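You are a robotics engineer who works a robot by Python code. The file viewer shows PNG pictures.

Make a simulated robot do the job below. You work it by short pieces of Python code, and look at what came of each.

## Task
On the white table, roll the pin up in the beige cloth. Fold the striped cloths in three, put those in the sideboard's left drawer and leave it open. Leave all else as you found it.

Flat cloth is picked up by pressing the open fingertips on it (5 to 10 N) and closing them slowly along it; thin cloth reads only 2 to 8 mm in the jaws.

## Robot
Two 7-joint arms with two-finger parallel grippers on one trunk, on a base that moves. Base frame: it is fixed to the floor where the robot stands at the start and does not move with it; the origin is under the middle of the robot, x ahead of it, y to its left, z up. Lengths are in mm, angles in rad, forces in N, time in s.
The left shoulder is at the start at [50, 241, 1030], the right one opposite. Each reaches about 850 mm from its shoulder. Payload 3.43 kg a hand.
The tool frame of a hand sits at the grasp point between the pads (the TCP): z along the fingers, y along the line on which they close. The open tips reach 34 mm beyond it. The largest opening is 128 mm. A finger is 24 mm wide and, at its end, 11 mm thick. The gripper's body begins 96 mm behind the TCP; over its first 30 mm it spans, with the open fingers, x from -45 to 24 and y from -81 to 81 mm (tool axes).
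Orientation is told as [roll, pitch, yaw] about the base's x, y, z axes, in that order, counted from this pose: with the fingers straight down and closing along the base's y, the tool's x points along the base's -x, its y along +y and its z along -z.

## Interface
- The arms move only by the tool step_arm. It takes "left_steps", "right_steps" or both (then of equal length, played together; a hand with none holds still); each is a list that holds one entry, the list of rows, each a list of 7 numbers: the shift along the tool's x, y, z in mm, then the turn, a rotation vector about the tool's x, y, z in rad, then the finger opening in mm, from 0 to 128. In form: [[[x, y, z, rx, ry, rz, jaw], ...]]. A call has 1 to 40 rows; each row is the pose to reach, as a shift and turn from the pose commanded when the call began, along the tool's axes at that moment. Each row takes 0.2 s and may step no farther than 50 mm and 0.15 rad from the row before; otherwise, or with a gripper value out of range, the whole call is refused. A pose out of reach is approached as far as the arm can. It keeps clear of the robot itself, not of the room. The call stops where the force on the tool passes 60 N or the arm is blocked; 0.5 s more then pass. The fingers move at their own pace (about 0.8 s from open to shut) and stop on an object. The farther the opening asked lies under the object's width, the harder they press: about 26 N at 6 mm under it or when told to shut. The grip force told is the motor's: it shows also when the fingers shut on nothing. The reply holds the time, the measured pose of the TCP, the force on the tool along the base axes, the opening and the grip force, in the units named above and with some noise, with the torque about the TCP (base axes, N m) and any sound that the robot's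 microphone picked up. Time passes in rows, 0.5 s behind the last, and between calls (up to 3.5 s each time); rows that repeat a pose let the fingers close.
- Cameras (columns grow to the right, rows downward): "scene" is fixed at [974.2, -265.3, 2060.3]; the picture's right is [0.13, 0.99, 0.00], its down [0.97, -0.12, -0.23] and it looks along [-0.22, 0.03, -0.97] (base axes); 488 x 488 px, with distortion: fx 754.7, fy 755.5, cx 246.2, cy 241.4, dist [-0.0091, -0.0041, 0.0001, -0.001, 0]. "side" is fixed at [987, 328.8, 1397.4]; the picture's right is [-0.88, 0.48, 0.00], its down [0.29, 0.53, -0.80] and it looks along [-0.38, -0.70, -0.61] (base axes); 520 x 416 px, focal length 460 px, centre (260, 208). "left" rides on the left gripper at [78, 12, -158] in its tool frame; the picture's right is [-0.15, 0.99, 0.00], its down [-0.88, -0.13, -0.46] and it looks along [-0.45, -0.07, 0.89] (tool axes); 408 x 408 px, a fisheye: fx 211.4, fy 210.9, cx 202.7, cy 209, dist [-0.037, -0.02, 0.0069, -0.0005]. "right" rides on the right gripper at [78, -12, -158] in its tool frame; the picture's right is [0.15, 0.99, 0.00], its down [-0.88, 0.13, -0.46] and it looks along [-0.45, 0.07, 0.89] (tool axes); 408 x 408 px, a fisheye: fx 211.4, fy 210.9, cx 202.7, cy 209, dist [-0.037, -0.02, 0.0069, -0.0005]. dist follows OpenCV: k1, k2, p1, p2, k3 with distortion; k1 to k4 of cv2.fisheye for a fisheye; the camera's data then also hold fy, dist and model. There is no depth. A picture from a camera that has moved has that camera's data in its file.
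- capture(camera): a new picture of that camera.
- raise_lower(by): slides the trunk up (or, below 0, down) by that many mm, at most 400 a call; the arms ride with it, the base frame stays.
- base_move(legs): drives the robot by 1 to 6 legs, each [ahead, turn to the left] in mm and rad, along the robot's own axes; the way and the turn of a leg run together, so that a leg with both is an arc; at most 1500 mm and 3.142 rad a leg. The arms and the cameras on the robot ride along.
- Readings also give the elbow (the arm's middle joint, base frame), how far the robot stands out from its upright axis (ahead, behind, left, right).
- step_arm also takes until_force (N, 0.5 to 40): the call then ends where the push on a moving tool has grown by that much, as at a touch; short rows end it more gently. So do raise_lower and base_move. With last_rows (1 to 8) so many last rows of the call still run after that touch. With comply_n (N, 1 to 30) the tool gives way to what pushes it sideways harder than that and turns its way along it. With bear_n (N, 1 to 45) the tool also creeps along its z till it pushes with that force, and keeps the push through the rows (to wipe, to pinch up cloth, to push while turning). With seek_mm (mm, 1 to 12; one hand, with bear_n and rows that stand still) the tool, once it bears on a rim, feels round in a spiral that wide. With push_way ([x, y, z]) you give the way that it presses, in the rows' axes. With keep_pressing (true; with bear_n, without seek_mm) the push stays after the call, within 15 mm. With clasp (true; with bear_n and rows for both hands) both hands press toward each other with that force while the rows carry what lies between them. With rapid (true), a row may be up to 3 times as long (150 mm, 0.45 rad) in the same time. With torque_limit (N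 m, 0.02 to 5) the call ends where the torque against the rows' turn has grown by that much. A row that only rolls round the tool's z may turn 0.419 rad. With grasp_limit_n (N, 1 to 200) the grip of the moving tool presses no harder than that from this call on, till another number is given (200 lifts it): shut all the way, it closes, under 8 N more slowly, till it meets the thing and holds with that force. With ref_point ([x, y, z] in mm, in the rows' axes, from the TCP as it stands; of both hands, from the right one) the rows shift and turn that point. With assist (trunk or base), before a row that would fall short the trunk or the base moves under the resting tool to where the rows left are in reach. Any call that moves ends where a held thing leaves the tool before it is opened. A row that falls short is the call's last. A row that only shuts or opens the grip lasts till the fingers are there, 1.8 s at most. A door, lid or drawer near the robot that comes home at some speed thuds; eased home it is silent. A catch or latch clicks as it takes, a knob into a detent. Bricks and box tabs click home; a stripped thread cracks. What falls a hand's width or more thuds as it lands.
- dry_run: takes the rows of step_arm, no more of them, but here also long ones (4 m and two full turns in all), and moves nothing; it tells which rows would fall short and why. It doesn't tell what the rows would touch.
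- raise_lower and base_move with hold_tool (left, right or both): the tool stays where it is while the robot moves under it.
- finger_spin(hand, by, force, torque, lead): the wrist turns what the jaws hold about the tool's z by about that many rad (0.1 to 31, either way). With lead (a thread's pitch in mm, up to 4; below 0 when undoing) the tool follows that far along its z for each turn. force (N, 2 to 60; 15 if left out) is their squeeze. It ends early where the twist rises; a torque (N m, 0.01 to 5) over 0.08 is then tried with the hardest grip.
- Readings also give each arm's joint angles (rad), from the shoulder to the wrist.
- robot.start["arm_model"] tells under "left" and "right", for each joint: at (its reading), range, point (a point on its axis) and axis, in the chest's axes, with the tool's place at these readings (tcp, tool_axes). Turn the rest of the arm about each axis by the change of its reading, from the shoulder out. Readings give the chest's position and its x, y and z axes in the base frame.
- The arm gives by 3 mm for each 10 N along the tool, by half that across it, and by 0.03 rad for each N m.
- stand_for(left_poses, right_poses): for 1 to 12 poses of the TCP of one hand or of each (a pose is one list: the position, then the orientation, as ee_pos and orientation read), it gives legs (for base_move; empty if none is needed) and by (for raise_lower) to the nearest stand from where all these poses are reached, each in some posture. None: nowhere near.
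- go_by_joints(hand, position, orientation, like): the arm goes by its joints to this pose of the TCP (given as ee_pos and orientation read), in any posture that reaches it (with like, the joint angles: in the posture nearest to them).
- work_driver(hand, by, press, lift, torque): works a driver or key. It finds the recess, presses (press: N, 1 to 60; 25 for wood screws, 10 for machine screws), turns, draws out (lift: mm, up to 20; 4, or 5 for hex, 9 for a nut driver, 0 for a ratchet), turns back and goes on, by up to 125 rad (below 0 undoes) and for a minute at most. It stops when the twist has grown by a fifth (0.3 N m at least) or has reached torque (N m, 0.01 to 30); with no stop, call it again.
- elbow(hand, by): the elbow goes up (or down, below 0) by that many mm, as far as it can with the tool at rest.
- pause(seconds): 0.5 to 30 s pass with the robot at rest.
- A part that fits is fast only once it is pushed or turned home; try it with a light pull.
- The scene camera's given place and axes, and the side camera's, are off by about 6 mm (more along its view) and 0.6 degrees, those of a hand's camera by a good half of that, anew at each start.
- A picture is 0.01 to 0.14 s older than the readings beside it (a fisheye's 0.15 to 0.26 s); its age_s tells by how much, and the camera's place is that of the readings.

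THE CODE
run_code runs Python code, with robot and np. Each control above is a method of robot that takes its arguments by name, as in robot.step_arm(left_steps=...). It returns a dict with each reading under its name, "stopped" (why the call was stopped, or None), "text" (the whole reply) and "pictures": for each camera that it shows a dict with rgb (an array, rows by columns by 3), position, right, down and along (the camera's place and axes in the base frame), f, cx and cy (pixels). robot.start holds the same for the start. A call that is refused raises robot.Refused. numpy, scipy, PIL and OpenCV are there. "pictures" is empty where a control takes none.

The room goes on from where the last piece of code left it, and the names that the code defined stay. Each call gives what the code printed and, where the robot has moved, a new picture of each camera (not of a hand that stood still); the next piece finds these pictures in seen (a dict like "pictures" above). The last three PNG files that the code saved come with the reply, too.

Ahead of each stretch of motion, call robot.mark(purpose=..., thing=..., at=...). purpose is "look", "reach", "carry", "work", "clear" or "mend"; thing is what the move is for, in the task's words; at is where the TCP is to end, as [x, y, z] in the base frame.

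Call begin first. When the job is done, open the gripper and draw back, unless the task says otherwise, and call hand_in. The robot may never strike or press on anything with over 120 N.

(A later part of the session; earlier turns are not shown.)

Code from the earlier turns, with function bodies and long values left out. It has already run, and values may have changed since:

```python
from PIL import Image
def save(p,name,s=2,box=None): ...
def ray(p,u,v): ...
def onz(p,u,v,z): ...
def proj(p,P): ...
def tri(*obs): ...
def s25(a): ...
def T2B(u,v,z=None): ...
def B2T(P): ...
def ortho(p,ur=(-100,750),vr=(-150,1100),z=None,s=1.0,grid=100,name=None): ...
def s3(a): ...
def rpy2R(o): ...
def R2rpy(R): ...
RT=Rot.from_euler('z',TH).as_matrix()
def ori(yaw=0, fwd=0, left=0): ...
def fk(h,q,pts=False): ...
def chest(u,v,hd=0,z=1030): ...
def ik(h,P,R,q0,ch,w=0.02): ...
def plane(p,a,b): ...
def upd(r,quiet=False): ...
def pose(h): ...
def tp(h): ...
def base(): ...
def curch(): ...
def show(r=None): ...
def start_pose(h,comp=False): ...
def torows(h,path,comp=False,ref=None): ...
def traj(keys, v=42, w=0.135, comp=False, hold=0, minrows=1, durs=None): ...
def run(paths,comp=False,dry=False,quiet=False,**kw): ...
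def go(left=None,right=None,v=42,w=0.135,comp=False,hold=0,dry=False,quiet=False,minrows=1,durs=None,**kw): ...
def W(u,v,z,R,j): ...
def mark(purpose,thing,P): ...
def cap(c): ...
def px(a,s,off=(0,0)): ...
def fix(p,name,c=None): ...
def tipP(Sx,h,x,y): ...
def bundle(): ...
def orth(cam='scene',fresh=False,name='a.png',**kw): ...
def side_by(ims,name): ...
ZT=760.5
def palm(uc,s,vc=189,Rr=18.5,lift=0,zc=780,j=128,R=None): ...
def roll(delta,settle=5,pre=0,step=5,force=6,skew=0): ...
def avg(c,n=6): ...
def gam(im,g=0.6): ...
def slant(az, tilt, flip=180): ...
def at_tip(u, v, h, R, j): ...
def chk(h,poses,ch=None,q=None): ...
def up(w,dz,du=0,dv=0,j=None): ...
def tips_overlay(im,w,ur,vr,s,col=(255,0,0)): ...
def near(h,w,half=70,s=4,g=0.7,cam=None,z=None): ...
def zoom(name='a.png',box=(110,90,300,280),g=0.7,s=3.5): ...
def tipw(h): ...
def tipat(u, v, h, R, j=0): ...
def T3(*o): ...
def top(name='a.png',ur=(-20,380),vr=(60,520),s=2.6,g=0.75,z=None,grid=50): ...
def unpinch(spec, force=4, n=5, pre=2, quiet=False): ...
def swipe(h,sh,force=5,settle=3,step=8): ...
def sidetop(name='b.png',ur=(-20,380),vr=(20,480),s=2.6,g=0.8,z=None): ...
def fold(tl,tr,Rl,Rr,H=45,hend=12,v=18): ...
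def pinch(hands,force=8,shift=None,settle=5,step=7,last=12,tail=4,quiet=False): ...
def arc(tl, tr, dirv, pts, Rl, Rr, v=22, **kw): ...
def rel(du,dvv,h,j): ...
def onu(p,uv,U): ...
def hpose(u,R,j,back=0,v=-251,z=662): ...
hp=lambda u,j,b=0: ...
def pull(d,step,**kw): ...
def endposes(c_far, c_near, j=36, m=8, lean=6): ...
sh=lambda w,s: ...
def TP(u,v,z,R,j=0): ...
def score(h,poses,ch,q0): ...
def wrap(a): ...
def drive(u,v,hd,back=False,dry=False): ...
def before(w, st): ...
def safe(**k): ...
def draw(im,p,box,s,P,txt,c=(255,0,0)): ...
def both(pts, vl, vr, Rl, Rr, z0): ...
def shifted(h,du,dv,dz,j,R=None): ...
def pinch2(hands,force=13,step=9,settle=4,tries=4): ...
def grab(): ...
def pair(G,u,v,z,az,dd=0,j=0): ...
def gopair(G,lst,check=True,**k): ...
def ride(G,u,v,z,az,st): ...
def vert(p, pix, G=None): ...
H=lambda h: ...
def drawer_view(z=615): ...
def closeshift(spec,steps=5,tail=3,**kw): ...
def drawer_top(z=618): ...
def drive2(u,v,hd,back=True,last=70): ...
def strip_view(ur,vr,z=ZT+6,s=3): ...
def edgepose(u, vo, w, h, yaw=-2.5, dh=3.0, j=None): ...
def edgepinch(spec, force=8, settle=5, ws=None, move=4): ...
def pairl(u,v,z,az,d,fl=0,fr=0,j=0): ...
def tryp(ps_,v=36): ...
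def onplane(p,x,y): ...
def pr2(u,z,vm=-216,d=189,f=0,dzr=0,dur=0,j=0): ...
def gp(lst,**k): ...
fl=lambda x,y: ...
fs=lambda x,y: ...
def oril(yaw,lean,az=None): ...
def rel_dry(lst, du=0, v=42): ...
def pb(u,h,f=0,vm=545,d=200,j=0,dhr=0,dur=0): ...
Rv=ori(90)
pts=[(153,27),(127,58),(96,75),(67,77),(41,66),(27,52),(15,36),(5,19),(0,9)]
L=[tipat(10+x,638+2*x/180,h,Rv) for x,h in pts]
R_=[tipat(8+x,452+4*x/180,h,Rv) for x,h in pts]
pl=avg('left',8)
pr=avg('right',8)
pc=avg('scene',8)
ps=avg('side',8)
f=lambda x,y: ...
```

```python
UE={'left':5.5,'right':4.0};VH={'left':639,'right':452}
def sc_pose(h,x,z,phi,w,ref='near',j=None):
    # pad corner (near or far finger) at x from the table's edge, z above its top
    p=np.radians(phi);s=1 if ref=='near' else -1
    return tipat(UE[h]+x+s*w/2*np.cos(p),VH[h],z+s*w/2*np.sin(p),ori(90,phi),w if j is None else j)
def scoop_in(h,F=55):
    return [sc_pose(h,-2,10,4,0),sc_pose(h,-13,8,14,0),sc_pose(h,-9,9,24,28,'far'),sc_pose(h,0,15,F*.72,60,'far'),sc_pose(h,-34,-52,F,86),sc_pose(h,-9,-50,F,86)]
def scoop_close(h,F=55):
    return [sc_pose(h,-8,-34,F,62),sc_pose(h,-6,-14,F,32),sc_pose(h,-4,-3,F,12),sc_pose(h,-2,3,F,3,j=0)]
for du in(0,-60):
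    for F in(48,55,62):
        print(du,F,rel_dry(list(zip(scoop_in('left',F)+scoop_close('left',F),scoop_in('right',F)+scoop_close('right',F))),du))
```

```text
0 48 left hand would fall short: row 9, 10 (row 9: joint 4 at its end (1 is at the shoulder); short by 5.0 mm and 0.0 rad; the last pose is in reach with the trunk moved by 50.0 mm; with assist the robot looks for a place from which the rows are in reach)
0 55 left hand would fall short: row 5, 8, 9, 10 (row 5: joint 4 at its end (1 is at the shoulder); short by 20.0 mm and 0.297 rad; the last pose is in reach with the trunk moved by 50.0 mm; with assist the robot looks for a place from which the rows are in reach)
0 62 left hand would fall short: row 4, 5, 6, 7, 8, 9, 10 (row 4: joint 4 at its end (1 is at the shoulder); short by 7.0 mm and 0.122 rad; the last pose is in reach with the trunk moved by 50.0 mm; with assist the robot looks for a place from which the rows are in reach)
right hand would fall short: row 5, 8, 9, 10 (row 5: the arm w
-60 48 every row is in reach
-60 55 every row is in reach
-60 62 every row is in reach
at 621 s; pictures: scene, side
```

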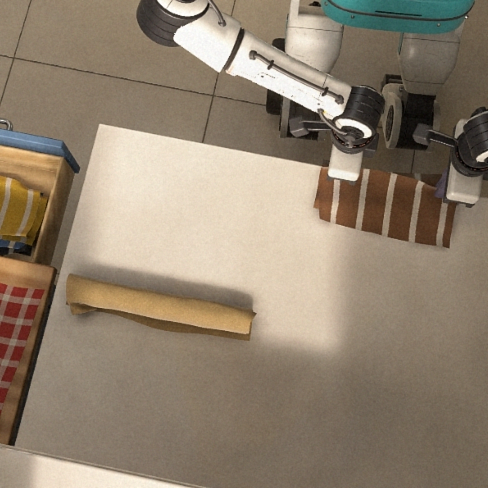

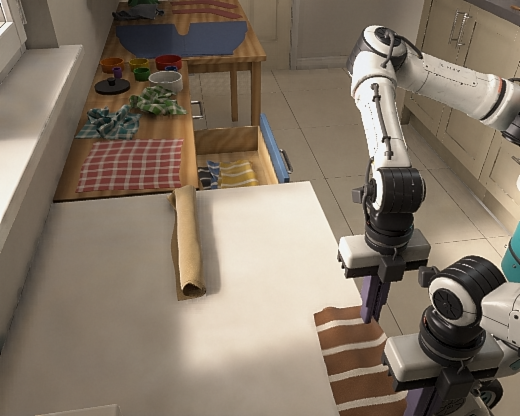

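```python
F=58
L=scoop_in('left',F)[:4];R_=scoop_in('right',F)[:4]
if safe(left=L,right=R_,v=12):
    mark('work','brown striped cloth',R_[-1][0]);go(left=L,right=R_,v=12,w=0.09,durs=[2,2,3,4])
    ims=[]
    for c in('left','right','scene'):
        q=avg(c,5);q['rgb']=gam(q['rgb'],0.7);ims.append(ortho(q,ur=(-60,130),vr=(400,700),s=2.4,grid=20,z=ZT+2))
    Image.fromarray(np.vstack(ims)).save('a.png')
    zoom('b.png',box=(90,0,320,280),g=0.7,s=2.8)
```

```text
DRY: left hand would fall short: row 8 (row 8: joint 4 at its end (1 is at the shoulder); short by 4.0 mm and 0.07 rad; the last pose is in reach with the trunk moved by 50.0 mm; with assist the robot looks for a place from which the rows are in reach)
at 621 s; pictures: scene, side
```

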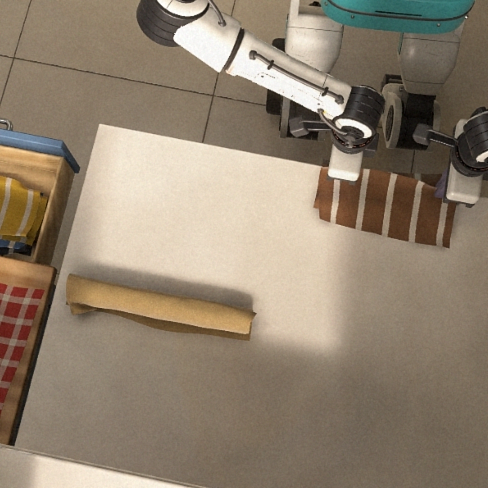

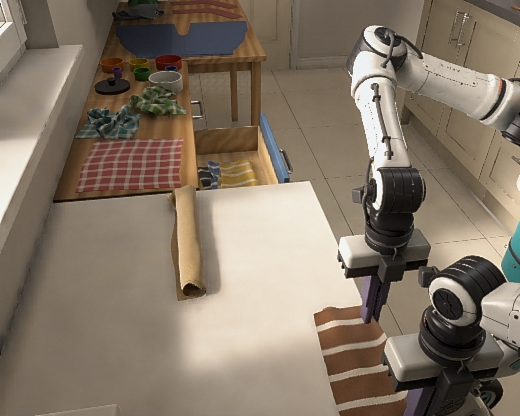

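```python
mk=lambda h:scoop_in(h,F)[:3]+[sc_pose(h,2,18,32,60,'far')]
L=mk('left');R_=mk('right')
def edge_view():
    ims=[]
    for c in('left','right','scene'):
        q=avg(c,5);q['rgb']=gam(q['rgb'],0.7);ims.append(ortho(q,ur=(-60,130),vr=(400,700),s=2.4,grid=20,z=ZT+2))
    Image.fromarray(np.vstack(ims)).save('a.png')
    zoom('b.png',box=(90,0,320,280),g=0.7,s=2.8)
if safe(left=L,right=R_,v=12):
    mark('work','brown striped cloth',R_[-1][0]);go(left=L,right=R_,v=12,w=0.09,durs=[2,2,3,3]);edge_view()
```

```text
t 623.5 stopped None base [-404.9  489.9    5.2] chest z 1024.7
  l [-36.6 638.5 791. ] z [ 0.53 -0.   -0.85] x [-0. -1.  0.] F [ 2.9 -0.4 -0.9] w 59.6 g 0.0 q [ 1.99  0.55 -2.11  2.47 -2.16  1.26  0.38]
  r [-37.3 452.5 791.5] z [ 0.53  0.   -0.85] x [ 0. -1.  0.] F [0.2 0.6 0.1] w 59.9 g 0.1 q [ 2.08  0.22 -2.1   2.38  1.16 -1.28  0.74]
  | left joints allow a turn about the tool's z of: [3.84, -3.316] | right joints allow a turn about the tool's z of: [2.618, -4.014]
at 624 s; pictures: scene, right, left, side, a.png, b.png
```

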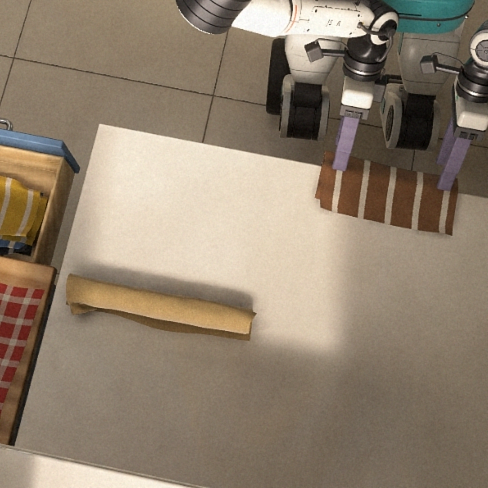

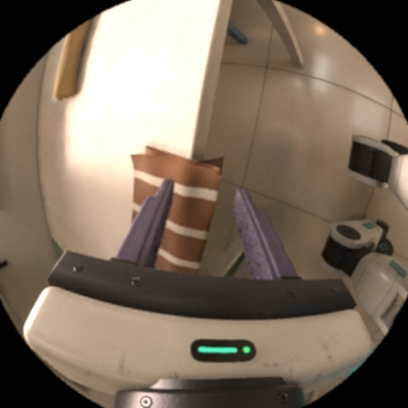

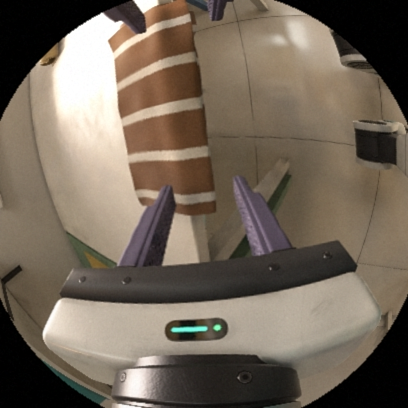

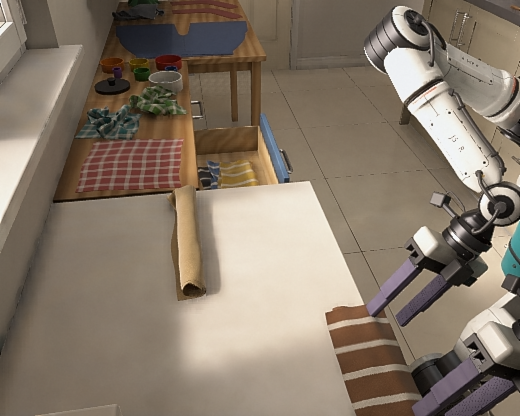

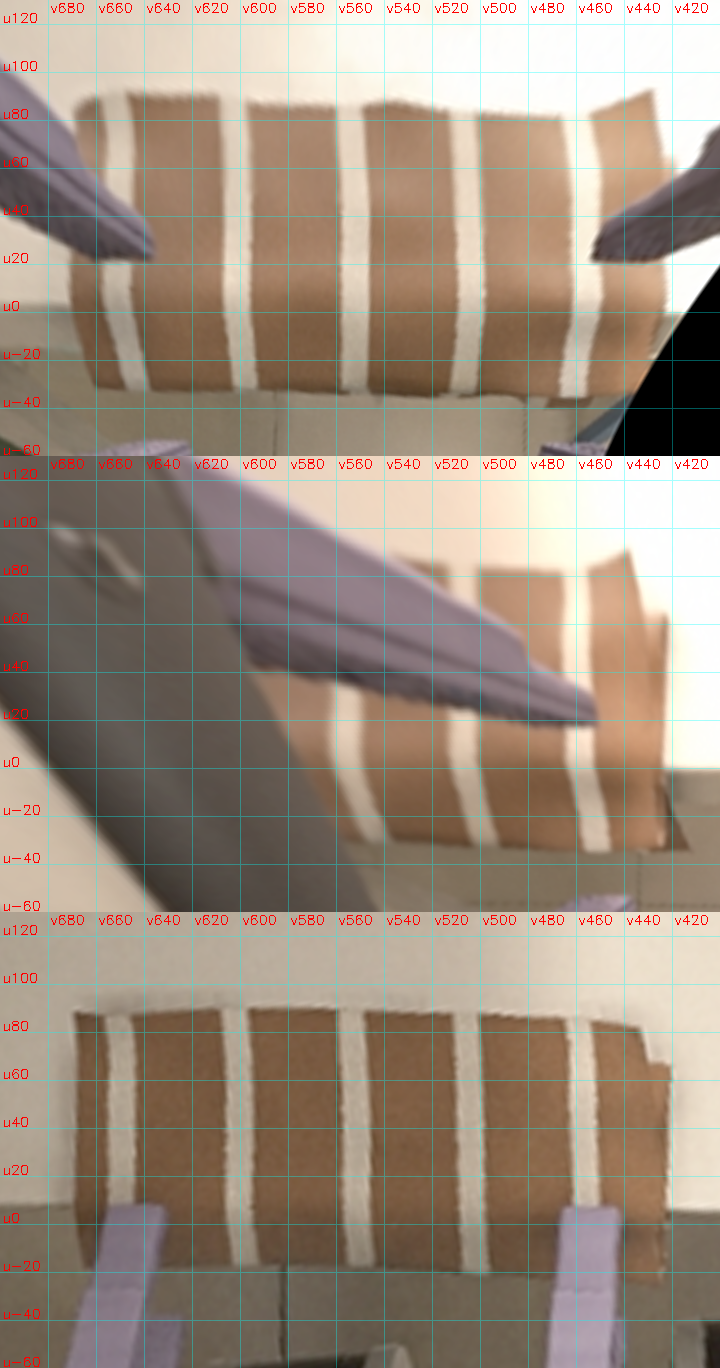

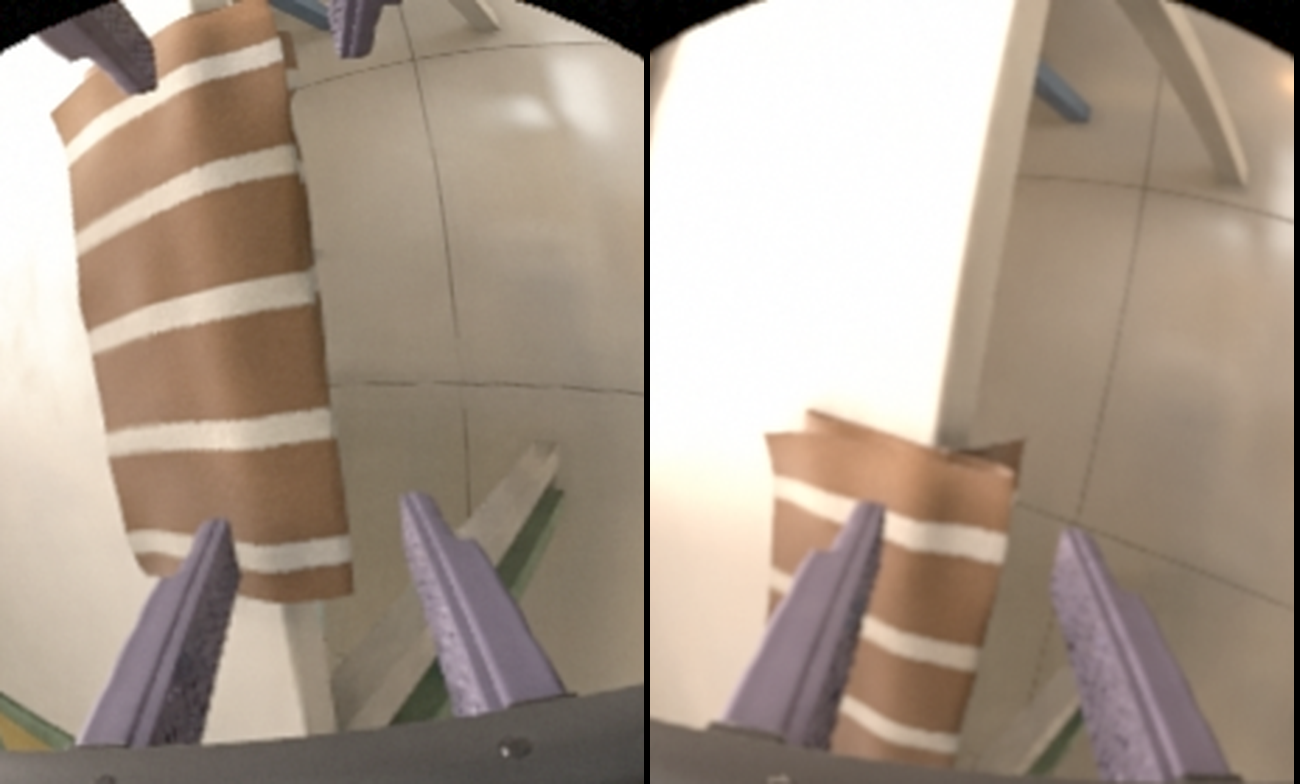

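```python
mark('reach','brown striped cloth',scoop_in('right',F)[-1][0])
upd(robot.base_move(legs=[[-70,0]],hold_tool='both'))
pl=avg('left',8);pr=avg('right',8);pc=avg('scene',8)
side_by([np.array(Image.fromarray(gam(pr['rgb'],1.0)).crop((170,130,260,220)).resize((720,720),Image.LANCZOS)),np.array(Image.fromarray(gam(pl['rgb'],0.7)).crop((150,0,240,90)).resize((720,720),Image.LANCZOS))],'b.png')
Image.fromarray(gam(pl['rgb'],0.7)).crop((150,150,250,250)).resize((800,800),Image.LANCZOS).save('c.png')
print('cams',B2T(np.array(pl['position'])),B2T(np.array(pr['position'])))
```

```text
t 625.6 stopped None base [-471.5  484.     5.2] chest z 1023.7
  l [-33.3 638.6 790.6] z [ 0.53 -0.   -0.85] x [-0. -1.  0.] F [-0.1 -1.4 -1.1] w 59.6 g 0.1 q [ 1.98  0.57 -2.13  2.23 -2.1   1.12  0.16]
  r [-35.  452.1 791. ] z [ 0.53 -0.   -0.85] x [-0. -1.  0.] F [-1.3 -0.6  0. ] w 59.9 g 0.0 q [ 2.06  0.29 -2.14  2.18  1.17 -1.18  0.5 ]
cams [-129.23  561.29  921.49] [-108.73  373.88  929.94]
at 626 s; pictures: scene, left, side, b.png, c.png
```

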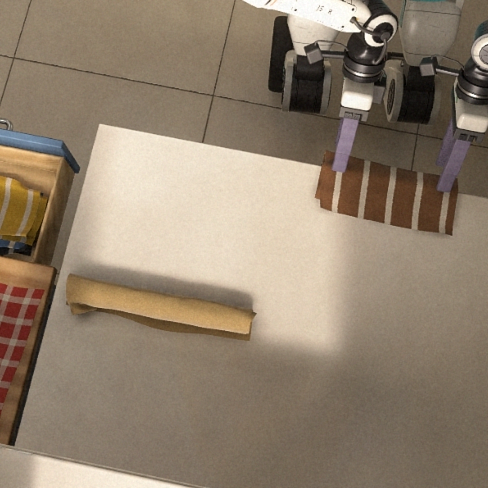

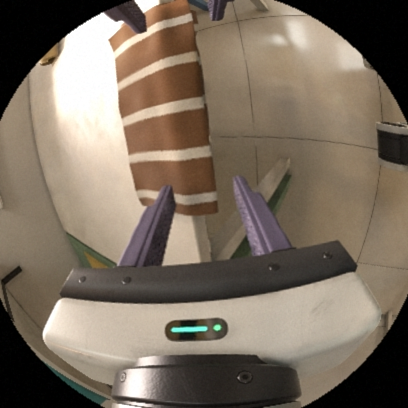

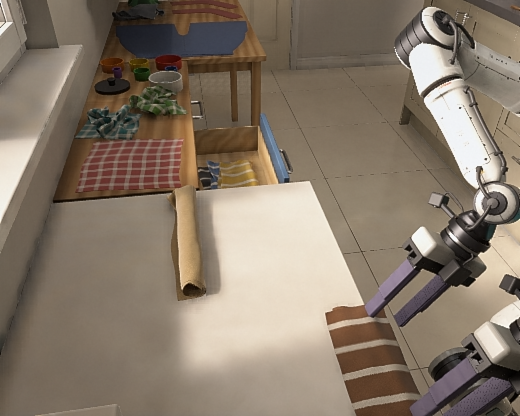

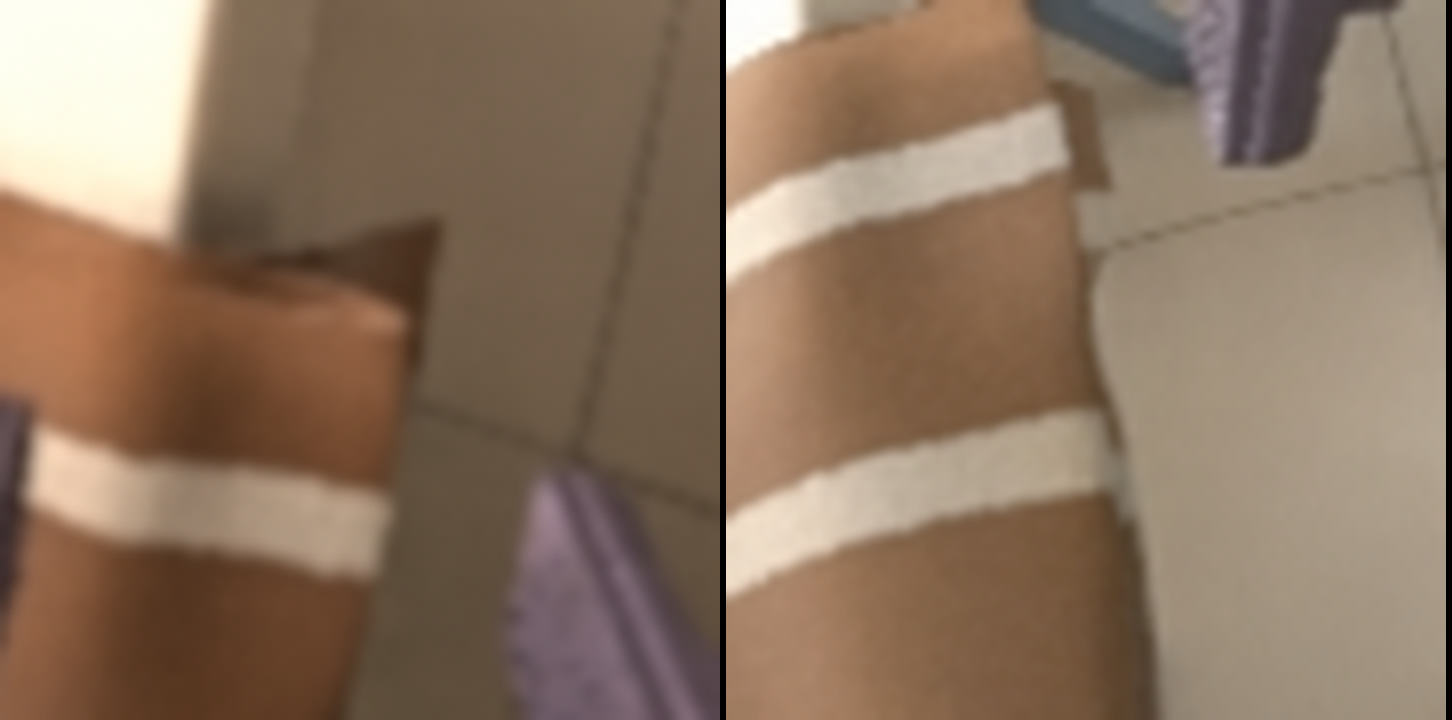

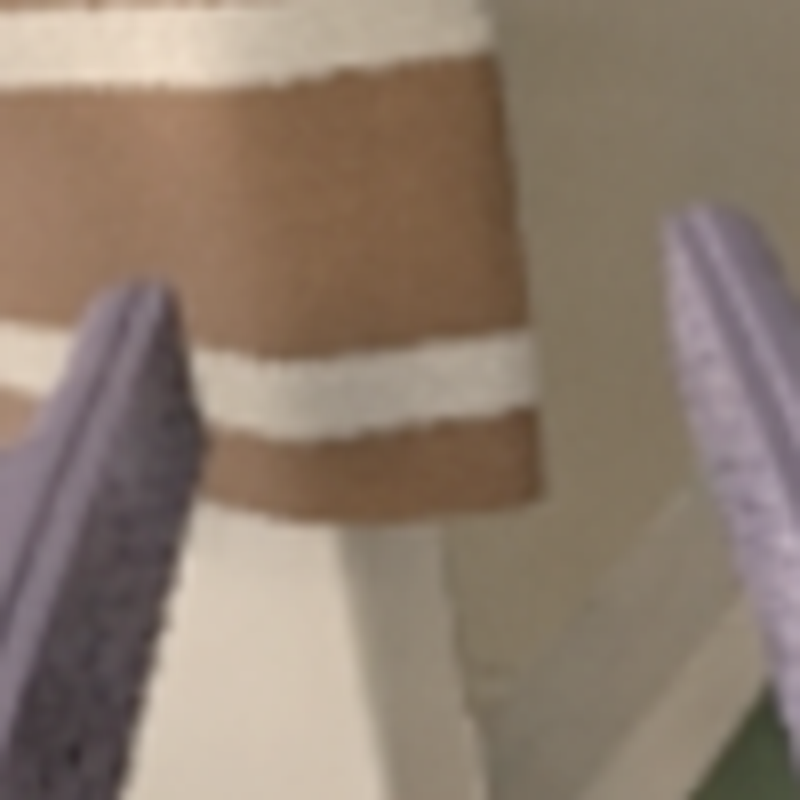

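```python
fr=lambda x,y:px((x,y),8,(170,130));fl=lambda x,y:px((x-726,y),8,(150,0));fl2=lambda x,y:px((x,y),8,(150,150))
print('bottom corner',T3((pr,*fr(441,217)),(pl,*fl(1090,90))))
print('crest s1a',T3((pr,*fr(390,497)),(pl,*fl(1058,103))),'s1b',T3((pr,*fr(378,580)),(pl,*fl(1068,163))))
def atU(p,xy,u):
    o,d=ray(p,*xy);o=B2T(o);d=RT.T@d;return (o+d*(u-o[0])/d[0]).round(1)
print('top edge r',B2T(onz(pr,*fr(200,100),ZT)).round(1),B2T(onz(pr,*fr(185,220),ZT)).round(1),'lower edge',atU(pr,fr(308,100),2))
print('top edge l',B2T(onz(pl,*fl2(345,560),ZT)).round(1),B2T(onz(pl,*fl2(385,780),ZT)).round(1),'lower edge',atU(pl,fl2(445,570),5))
for u in(-25,-20,-15,-10,-5):print(u,atU(pl,fl2(540,370),u))
for h,p,f in(('right',pr,lambda q:(np.array(q)+.5-(170,130))*8),('left',pl,lambda q:(np.array(q)+.5-(150,150))*8)):
    P,R=pose(h);print(h,[f(proj(p,P+R@np.array([12,s*30,34]))).round() for s in(-1,1)])
```

```text
bottom corner (array([-10., 423., 712.]), [0.3, 0.3])
crest s1a (array([-29., 450., 752.]), [0.3, 0.3]) s1b (array([-29., 461., 753.]), [0.6, 0.6])
top edge r [  1.1 405.9 760.5] [  0.8 421.  760.5] lower edge [  2.  407.6 732.9]
top edge l [  5.1 677.1 760.5] [  5.6 716.8 760.5] lower edge [  5.  692.  737.3]
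-25 [-25.  648.4 751.1]
-20 [-20.  652.5 742.9]
-15 [-15.  656.7 734.8]
-10 [-10.  660.9 726.6]
-5 [ -5.  665.1 718.4]
right [array([ 30., 378.]), array([523., 446.])]
left [array([170., 269.]), array([653., 205.])]
at 626 s; pictures: none, as the robot has not moved
```

```python
UE={'left':5.5,'right':2.5}
L=[sc_pose('left',-52,-42,46,84),sc_pose('left',-42,-68,F,110)];R_=[sc_pose('right',-52,-42,46,84),sc_pose('right',-42,-68,F,110)]
if safe(left=L,right=R_,v=16):
    go(left=L,right=R_,v=16,w=0.11)
    pl=avg('left',8);pr=avg('right',8)
    side_by([np.array(Image.fromarray(gam(pl['rgb'],0.7)).crop((130,0,280,260)).resize((600,1040),Image.LANCZOS)),np.array(Image.fromarray(gam(pr['rgb'],0.9)).crop((130,60,280,320)).resize((600,1040),Image.LANCZOS))],'b.png')
    print('cams',B2T(np.array(pl['position'])),B2T(np.array(pr['position'])))
```

```text
t 627.3 stopped None base [-471.6  484.     5.2] chest z 1022.7
  l [-36.8 639.6 757.1] z [ 0.85 -0.   -0.53] x [ 0. -1.  0.] F [-0.3 -2.1 -1.6] w 109.5 g 0.1 q [ 1.94  0.2  -2.56  2.37 -2.86  1.44  0.99]
  r [-39.2 452.4 757.1] z [ 0.85  0.   -0.53] x [ 0. -1. -0.] F [-0.5 -1.2  1. ] w 110.3 g 0.2 q [ 1.87 -0.01 -2.37  2.27  0.63 -1.62  1.06]
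  | left joints allow a turn about the tool's z of: [3.84, -2.094] | right joints allow a turn about the tool's z of: [3.665, -1.047]
cams [-180.87  562.21  832.27] [-166.7   373.6   849.62]
at 627 s; pictures: scene, right, left, side, b.png
```

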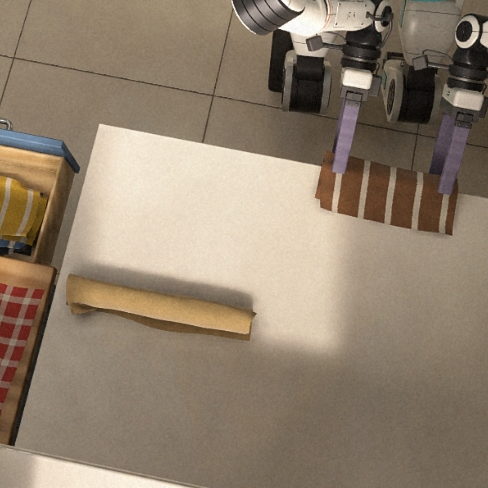

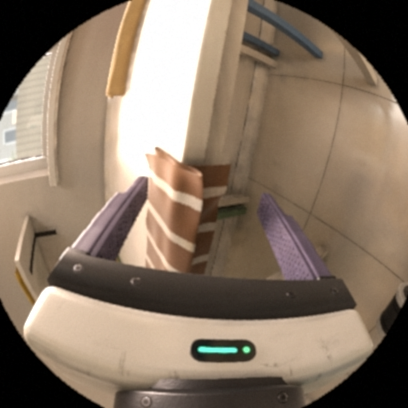

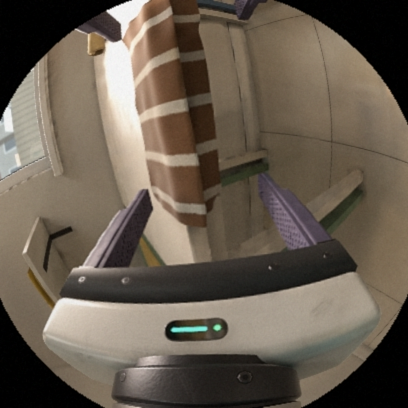

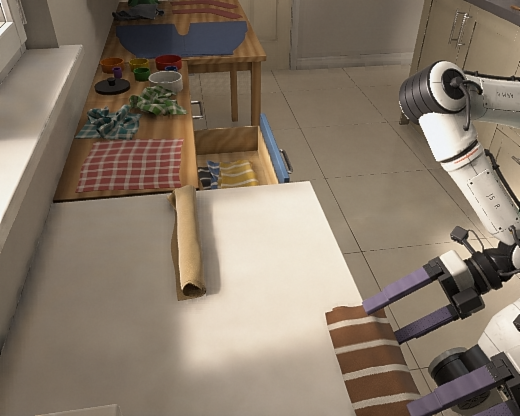

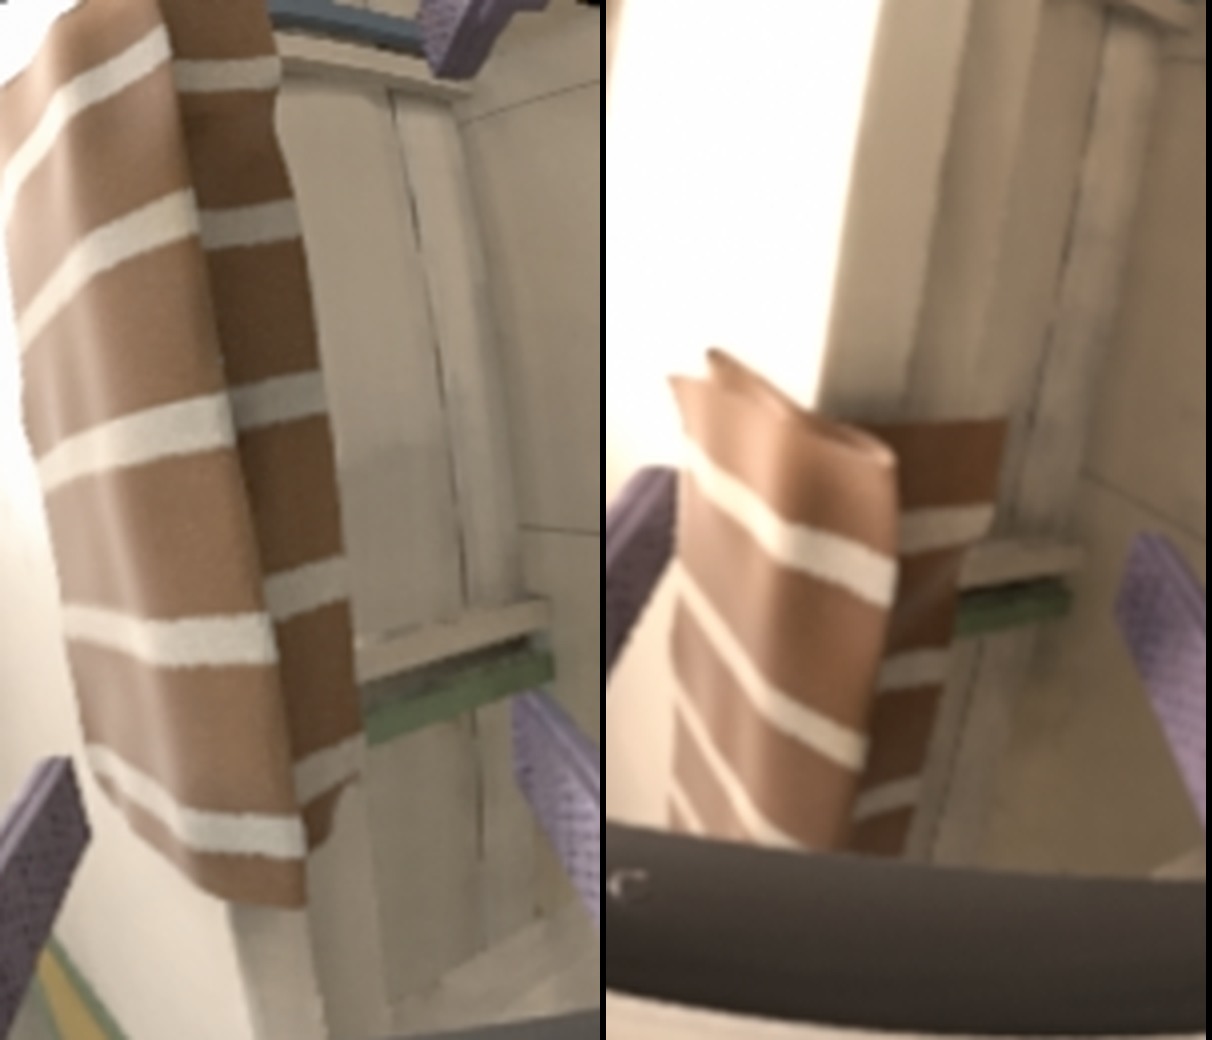

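```python
fl=lambda x,y:px((x,y),4,(130,0));fr=lambda x,y:px((x-606,y),4,(130,60))
for n,a,b in[('s1',(281,70),(993,520)),('s2',(298,218),(947,665)),('s3',(326,392),(918,790)),('c1',(168,42),(895,585)),('c2',(197,210),(866,750))]: print(n,T3((pl,*fl(*a)),(pr,*fr(*b))))
def atV(p,xy,v):
    o,d=ray(p,*xy);o=B2T(o);d=RT.T@d;return (o+d*(v-o[1])/d[1]).round(1)
for u in(-20,-10,0): print(u,'s4',atU(pl,fl(347,576),u),'s5',atU(pl,fl(362,752),u))
print('crest s5',[atU(pl,fl(305,836),u) for u in(-28,-22)])
for u in(15,25,35,45): print('apron',atU(pr,fr(1020,130),u),atU(pl,fl(383,950),u))
print('lower edge',atU(pr,fr(945,130),2.5),atU(pl,fl(320,980),5.5),'top',B2T(onz(pr,*fr(862,130),ZT)).round(1),B2T(onz(pl,*fl(247,980),ZT)).round(1))
```

```text
s1 (array([-10., 453., 711.]), [1.9, 1.9])
s2 (array([ -5., 501., 712.]), [1.1, 1.1])
s3 (array([ -5., 549., 712.]), [0.5, 0.5])
c1 (array([-27., 458., 751.]), [1.3, 1.3])
c2 (array([-26., 506., 750.]), [0.8, 0.8])
-20 s4 [-20.  594.4 724.2] s5 [-20.  638.  725.9]
-10 s4 [-10.  596.4 717.5] s5 [-10.  642.7 719.3]
0 s4 [  0.  598.4 710.8] s5 [  0.  647.4 712.7]
crest s5 [array([-28. , 649.4, 749.3]), array([-22. , 652.9, 746.1])]
apron [ 15.  348.2 702.5] [ 15.  726.5 702.7]
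apron [ 25.  346.8 694.5] [ 25.  734.9 696. ]
apron [ 35.  345.4 686.4] [ 35.  743.3 689.4]
apron [ 45.  344.  678.3] [ 45.  751.7 682.8]
lower edge [  2.5 354.5 734.9] [  5.5 718.2 733.2] top [ -4.5 358.9 760.5] [ -3.1 699.5 760.5]
at 627 s; pictures: none, as the robot has not moved
```

```python
IN=[(-20,-73,114),(19,-73,114)]
SW=[(16,-63,104),(2,-56,92),(-8,-45,76),(-13,-30,56),(-12,-14,34)]
CL=[(-7,0,12),(-5,4,0)]
mkp=lambda h,lst:[sc_pose(h,x,z,F,max(w,3),j=w) for x,z,w in lst]
print(rel_dry(list(zip(mkp('left',IN+SW+CL),mkp('right',IN+SW+CL)))))
if safe(left=mkp('left',IN+SW+CL),right=mkp('right',IN+SW+CL),v=16):
    mark('reach','brown striped cloth',mkp('right',CL)[-1][0])
    r=go(left=mkp('left',IN+SW),right=mkp('right',IN+SW),v=16,durs=[2,3,2,2,2,2,2])
    pl=avg('left',6);pr=avg('right',6)
    side_by([np.array(Image.fromarray(gam(pl['rgb'],0.7)).crop((130,0,280,260)).resize((600,1040),Image.LANCZOS)),np.array(Image.fromarray(gam(pr['rgb'],0.9)).crop((130,60,280,320)).resize((600,1040),Image.LANCZOS))],'b.png')
```

```text
every row is in reach
t 630.7 stopped None base [-471.6  484.     5.2] chest z 1023.0
  l [-25.7 638.  779. ] z [ 0.85  0.   -0.53] x [-0. -1. -0.] F [ 2.1 -1.7 -3.5] w 33.7 g 0.0 q [ 1.91  0.37 -2.41  2.37 -2.83  1.42  0.76]
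  r [-29.6 451.  779. ] z [ 0.85 -0.   -0.53] x [ 0. -1.  0.] F [-1.7  0.  -2.5] w 34.4 g 0.0 q [ 1.79  0.15 -2.22  2.28  0.58 -1.69  0.85]
  | left joints allow a turn about the tool's z of: [3.84, -2.269] | right joints allow a turn about the tool's z of: [3.84, -1.745]
at 631 s; pictures: scene, right, left, side, b.png
```

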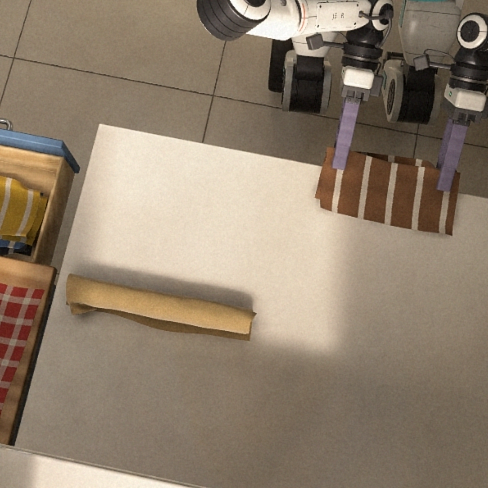

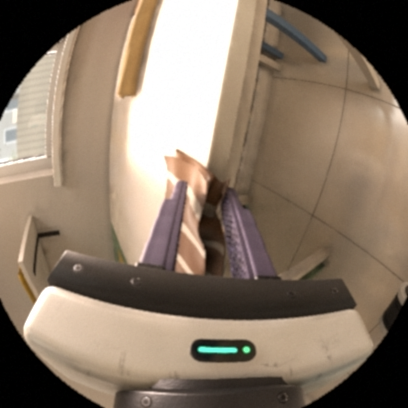

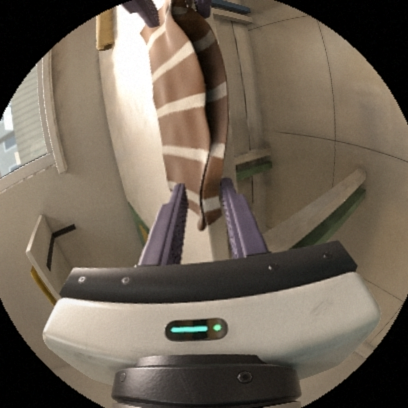

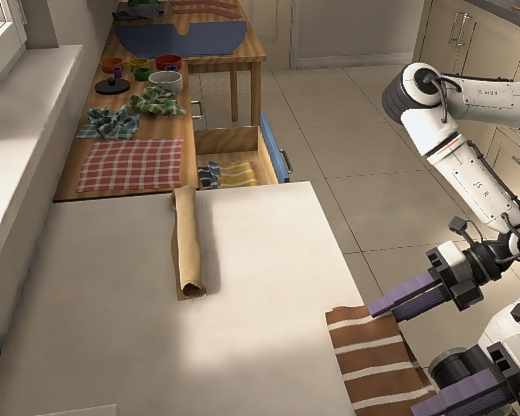

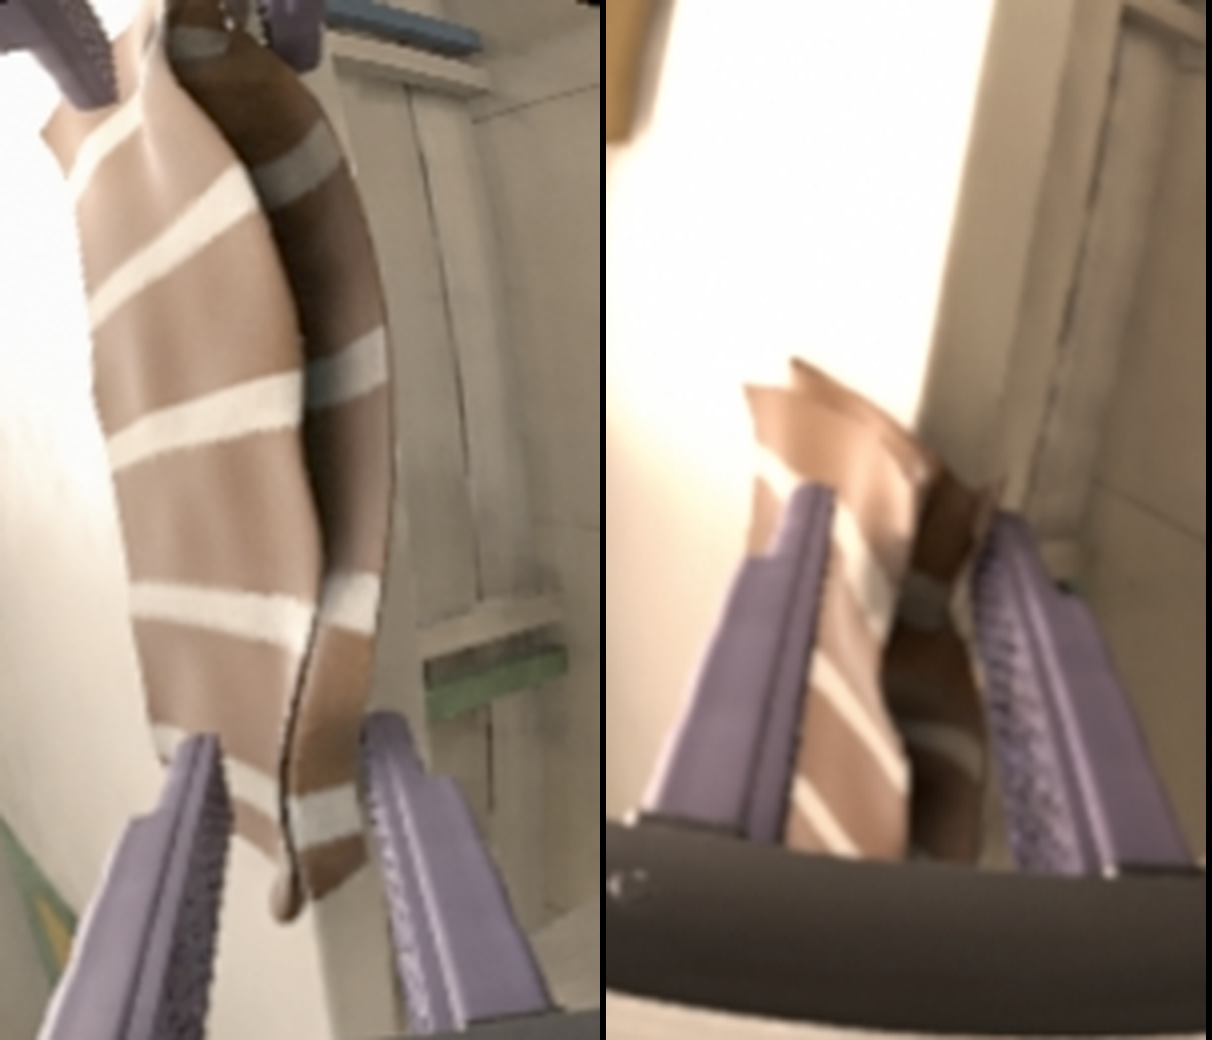

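```python
CL=[(-10,-6,22),(-8,0,12),(-6,4,0),(-6,4,0)]
go(left=mkp('left',CL),right=mkp('right',CL),durs=[1,1,1,3])
pl=avg('left',6);pr=avg('right',6)
side_by([np.array(Image.fromarray(gam(pl['rgb'],0.7)).crop((130,0,280,260)).resize((600,1040),Image.LANCZOS)),np.array(Image.fromarray(gam(pr['rgb'],0.9)).crop((130,60,280,320)).resize((600,1040),Image.LANCZOS))],'b.png')
top('a.png',ur=(-80,120),vr=(400,700),s=3,g=0.6,grid=20)
```

```text
t 632.3 stopped None base [-471.6  484.     5.2] chest z 1023.0
  l [-28.2 639.7 783.7] z [ 0.85 -0.   -0.53] x [-0. -1. -0.] F [ 2.2 -2.4 -3.4] w 11.5 g 25.9 q [ 1.92  0.38 -2.41  2.39 -2.82  1.42  0.75]
  r [-31.6 453.  784. ] z [ 0.85 -0.01 -0.52] x [-0.01 -1.    0.  ] F [-0.7  0.1 -0.5] w 4.4 g 25.9 q [ 1.79  0.14 -2.21  2.29  0.59 -1.72  0.85]
  | left joints allow a turn about the tool's z of: [4.014, -2.443] | right joints allow a turn about the tool's z of: [3.84, -1.745]
at 632 s; pictures: scene, right, left, side, b.png, a.png
```

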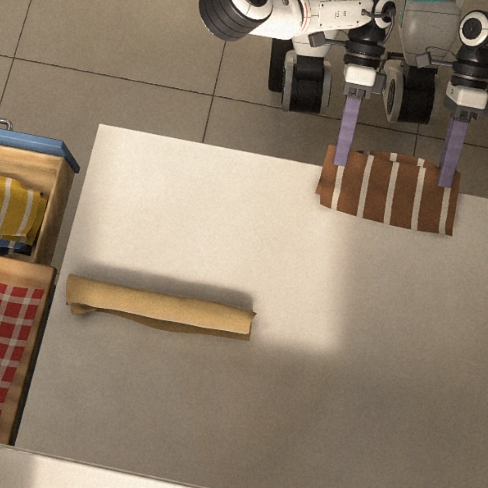

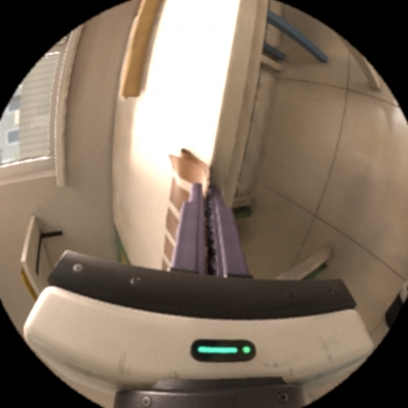

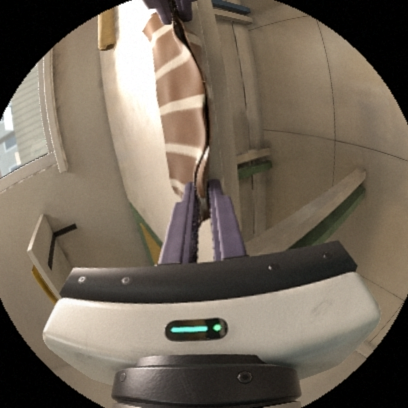

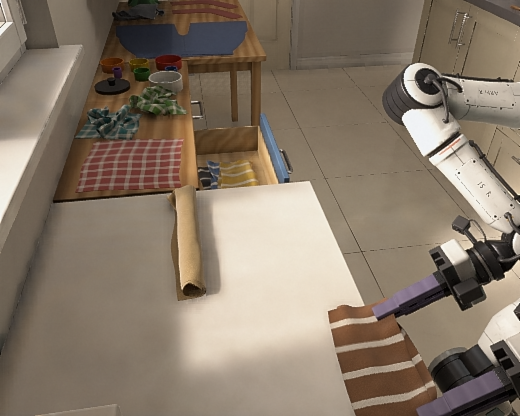

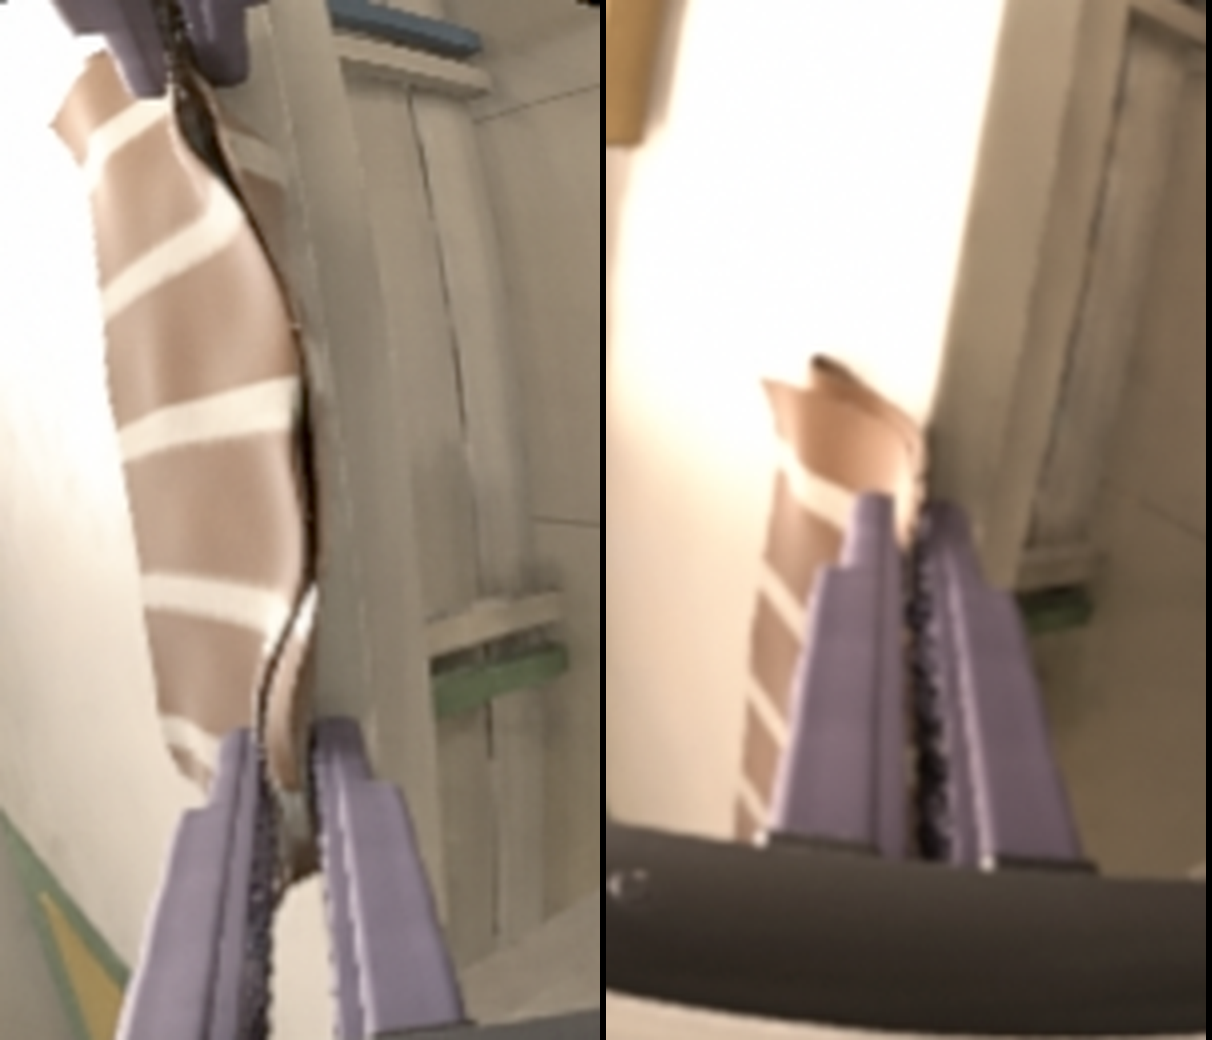

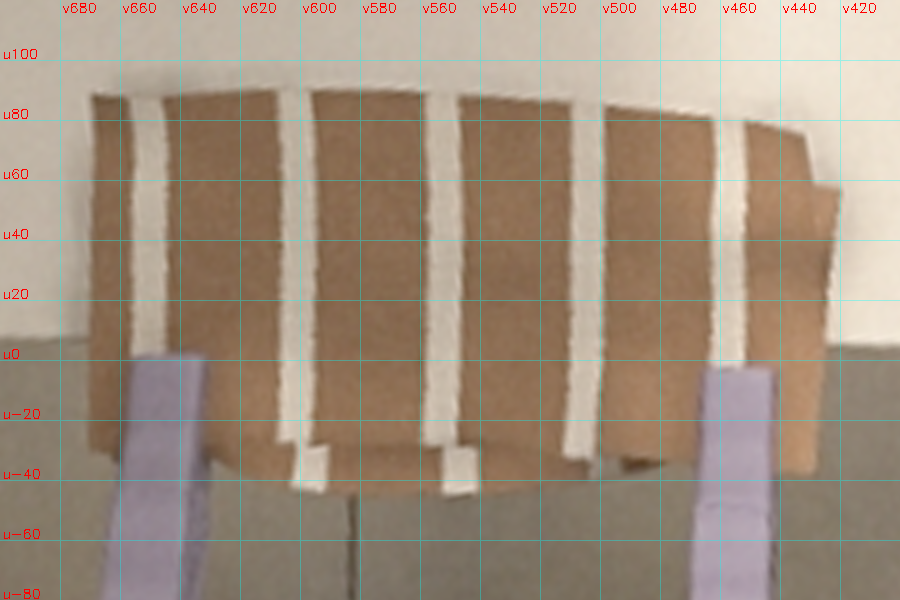

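```python
def pq(u,h,f,vm=546,d=187,dur=-3.5):
    R=ori(90,f);return tipat(u,vm+d/2,h,R),tipat(u+dur,vm-d/2,h,R)
A=[pq(4,22,54),pq(22,60,38),pq(45,100,18),pq(58,128,5)]
t=tryp(A,22);print(t)
if 'short' not in t:
    mark('carry','brown striped cloth',A[-1][1][0]);gp(A,v=22,w=0.1)
    zoom('b.png',box=(110,0,300,280),g=0.7,s=3)
    ps=avg('side',5); Image.fromarray(gam(ps['rgb'],0.7)).crop((290,200,480,416)).resize((855,972),Image.LANCZOS).save('c.png')
    pc=avg('scene',5); Image.fromarray(gam(pc['rgb'],0.7)).crop((300,130,488,260)).resize((1128,780),Image.LANCZOS).save('a.png')
```

```text
every row is in reach
t 635.2 stopped None base [-471.6  484.     5.2] chest z 1023.4
  l [ 54.2 639.1 922.7] z [ 0.09 -0.   -1.  ] x [-0. -1.  0.] F [-0.2 -0.5 -1.6] w 3.7 g 7.6 q [ 2.12  0.33 -2.    1.33 -1.08  1.42 -0.79]
  r [ 52.8 452.  921.4] z [ 0.08  0.   -1.  ] x [ 0. -1. -0.] F [-2.   0.3 -1. ] w 4.1 g 25.7 q [ 1.98  0.33 -1.76  1.36  1.89 -1.57 -0.48]
  | left joints allow a turn about the tool's z of: [2.269, -4.014] | right joints allow a turn about the tool's z of: [3.84, -2.443]
at 636 s; pictures: scene, right, left, side, b.png, c.png, a.png
```

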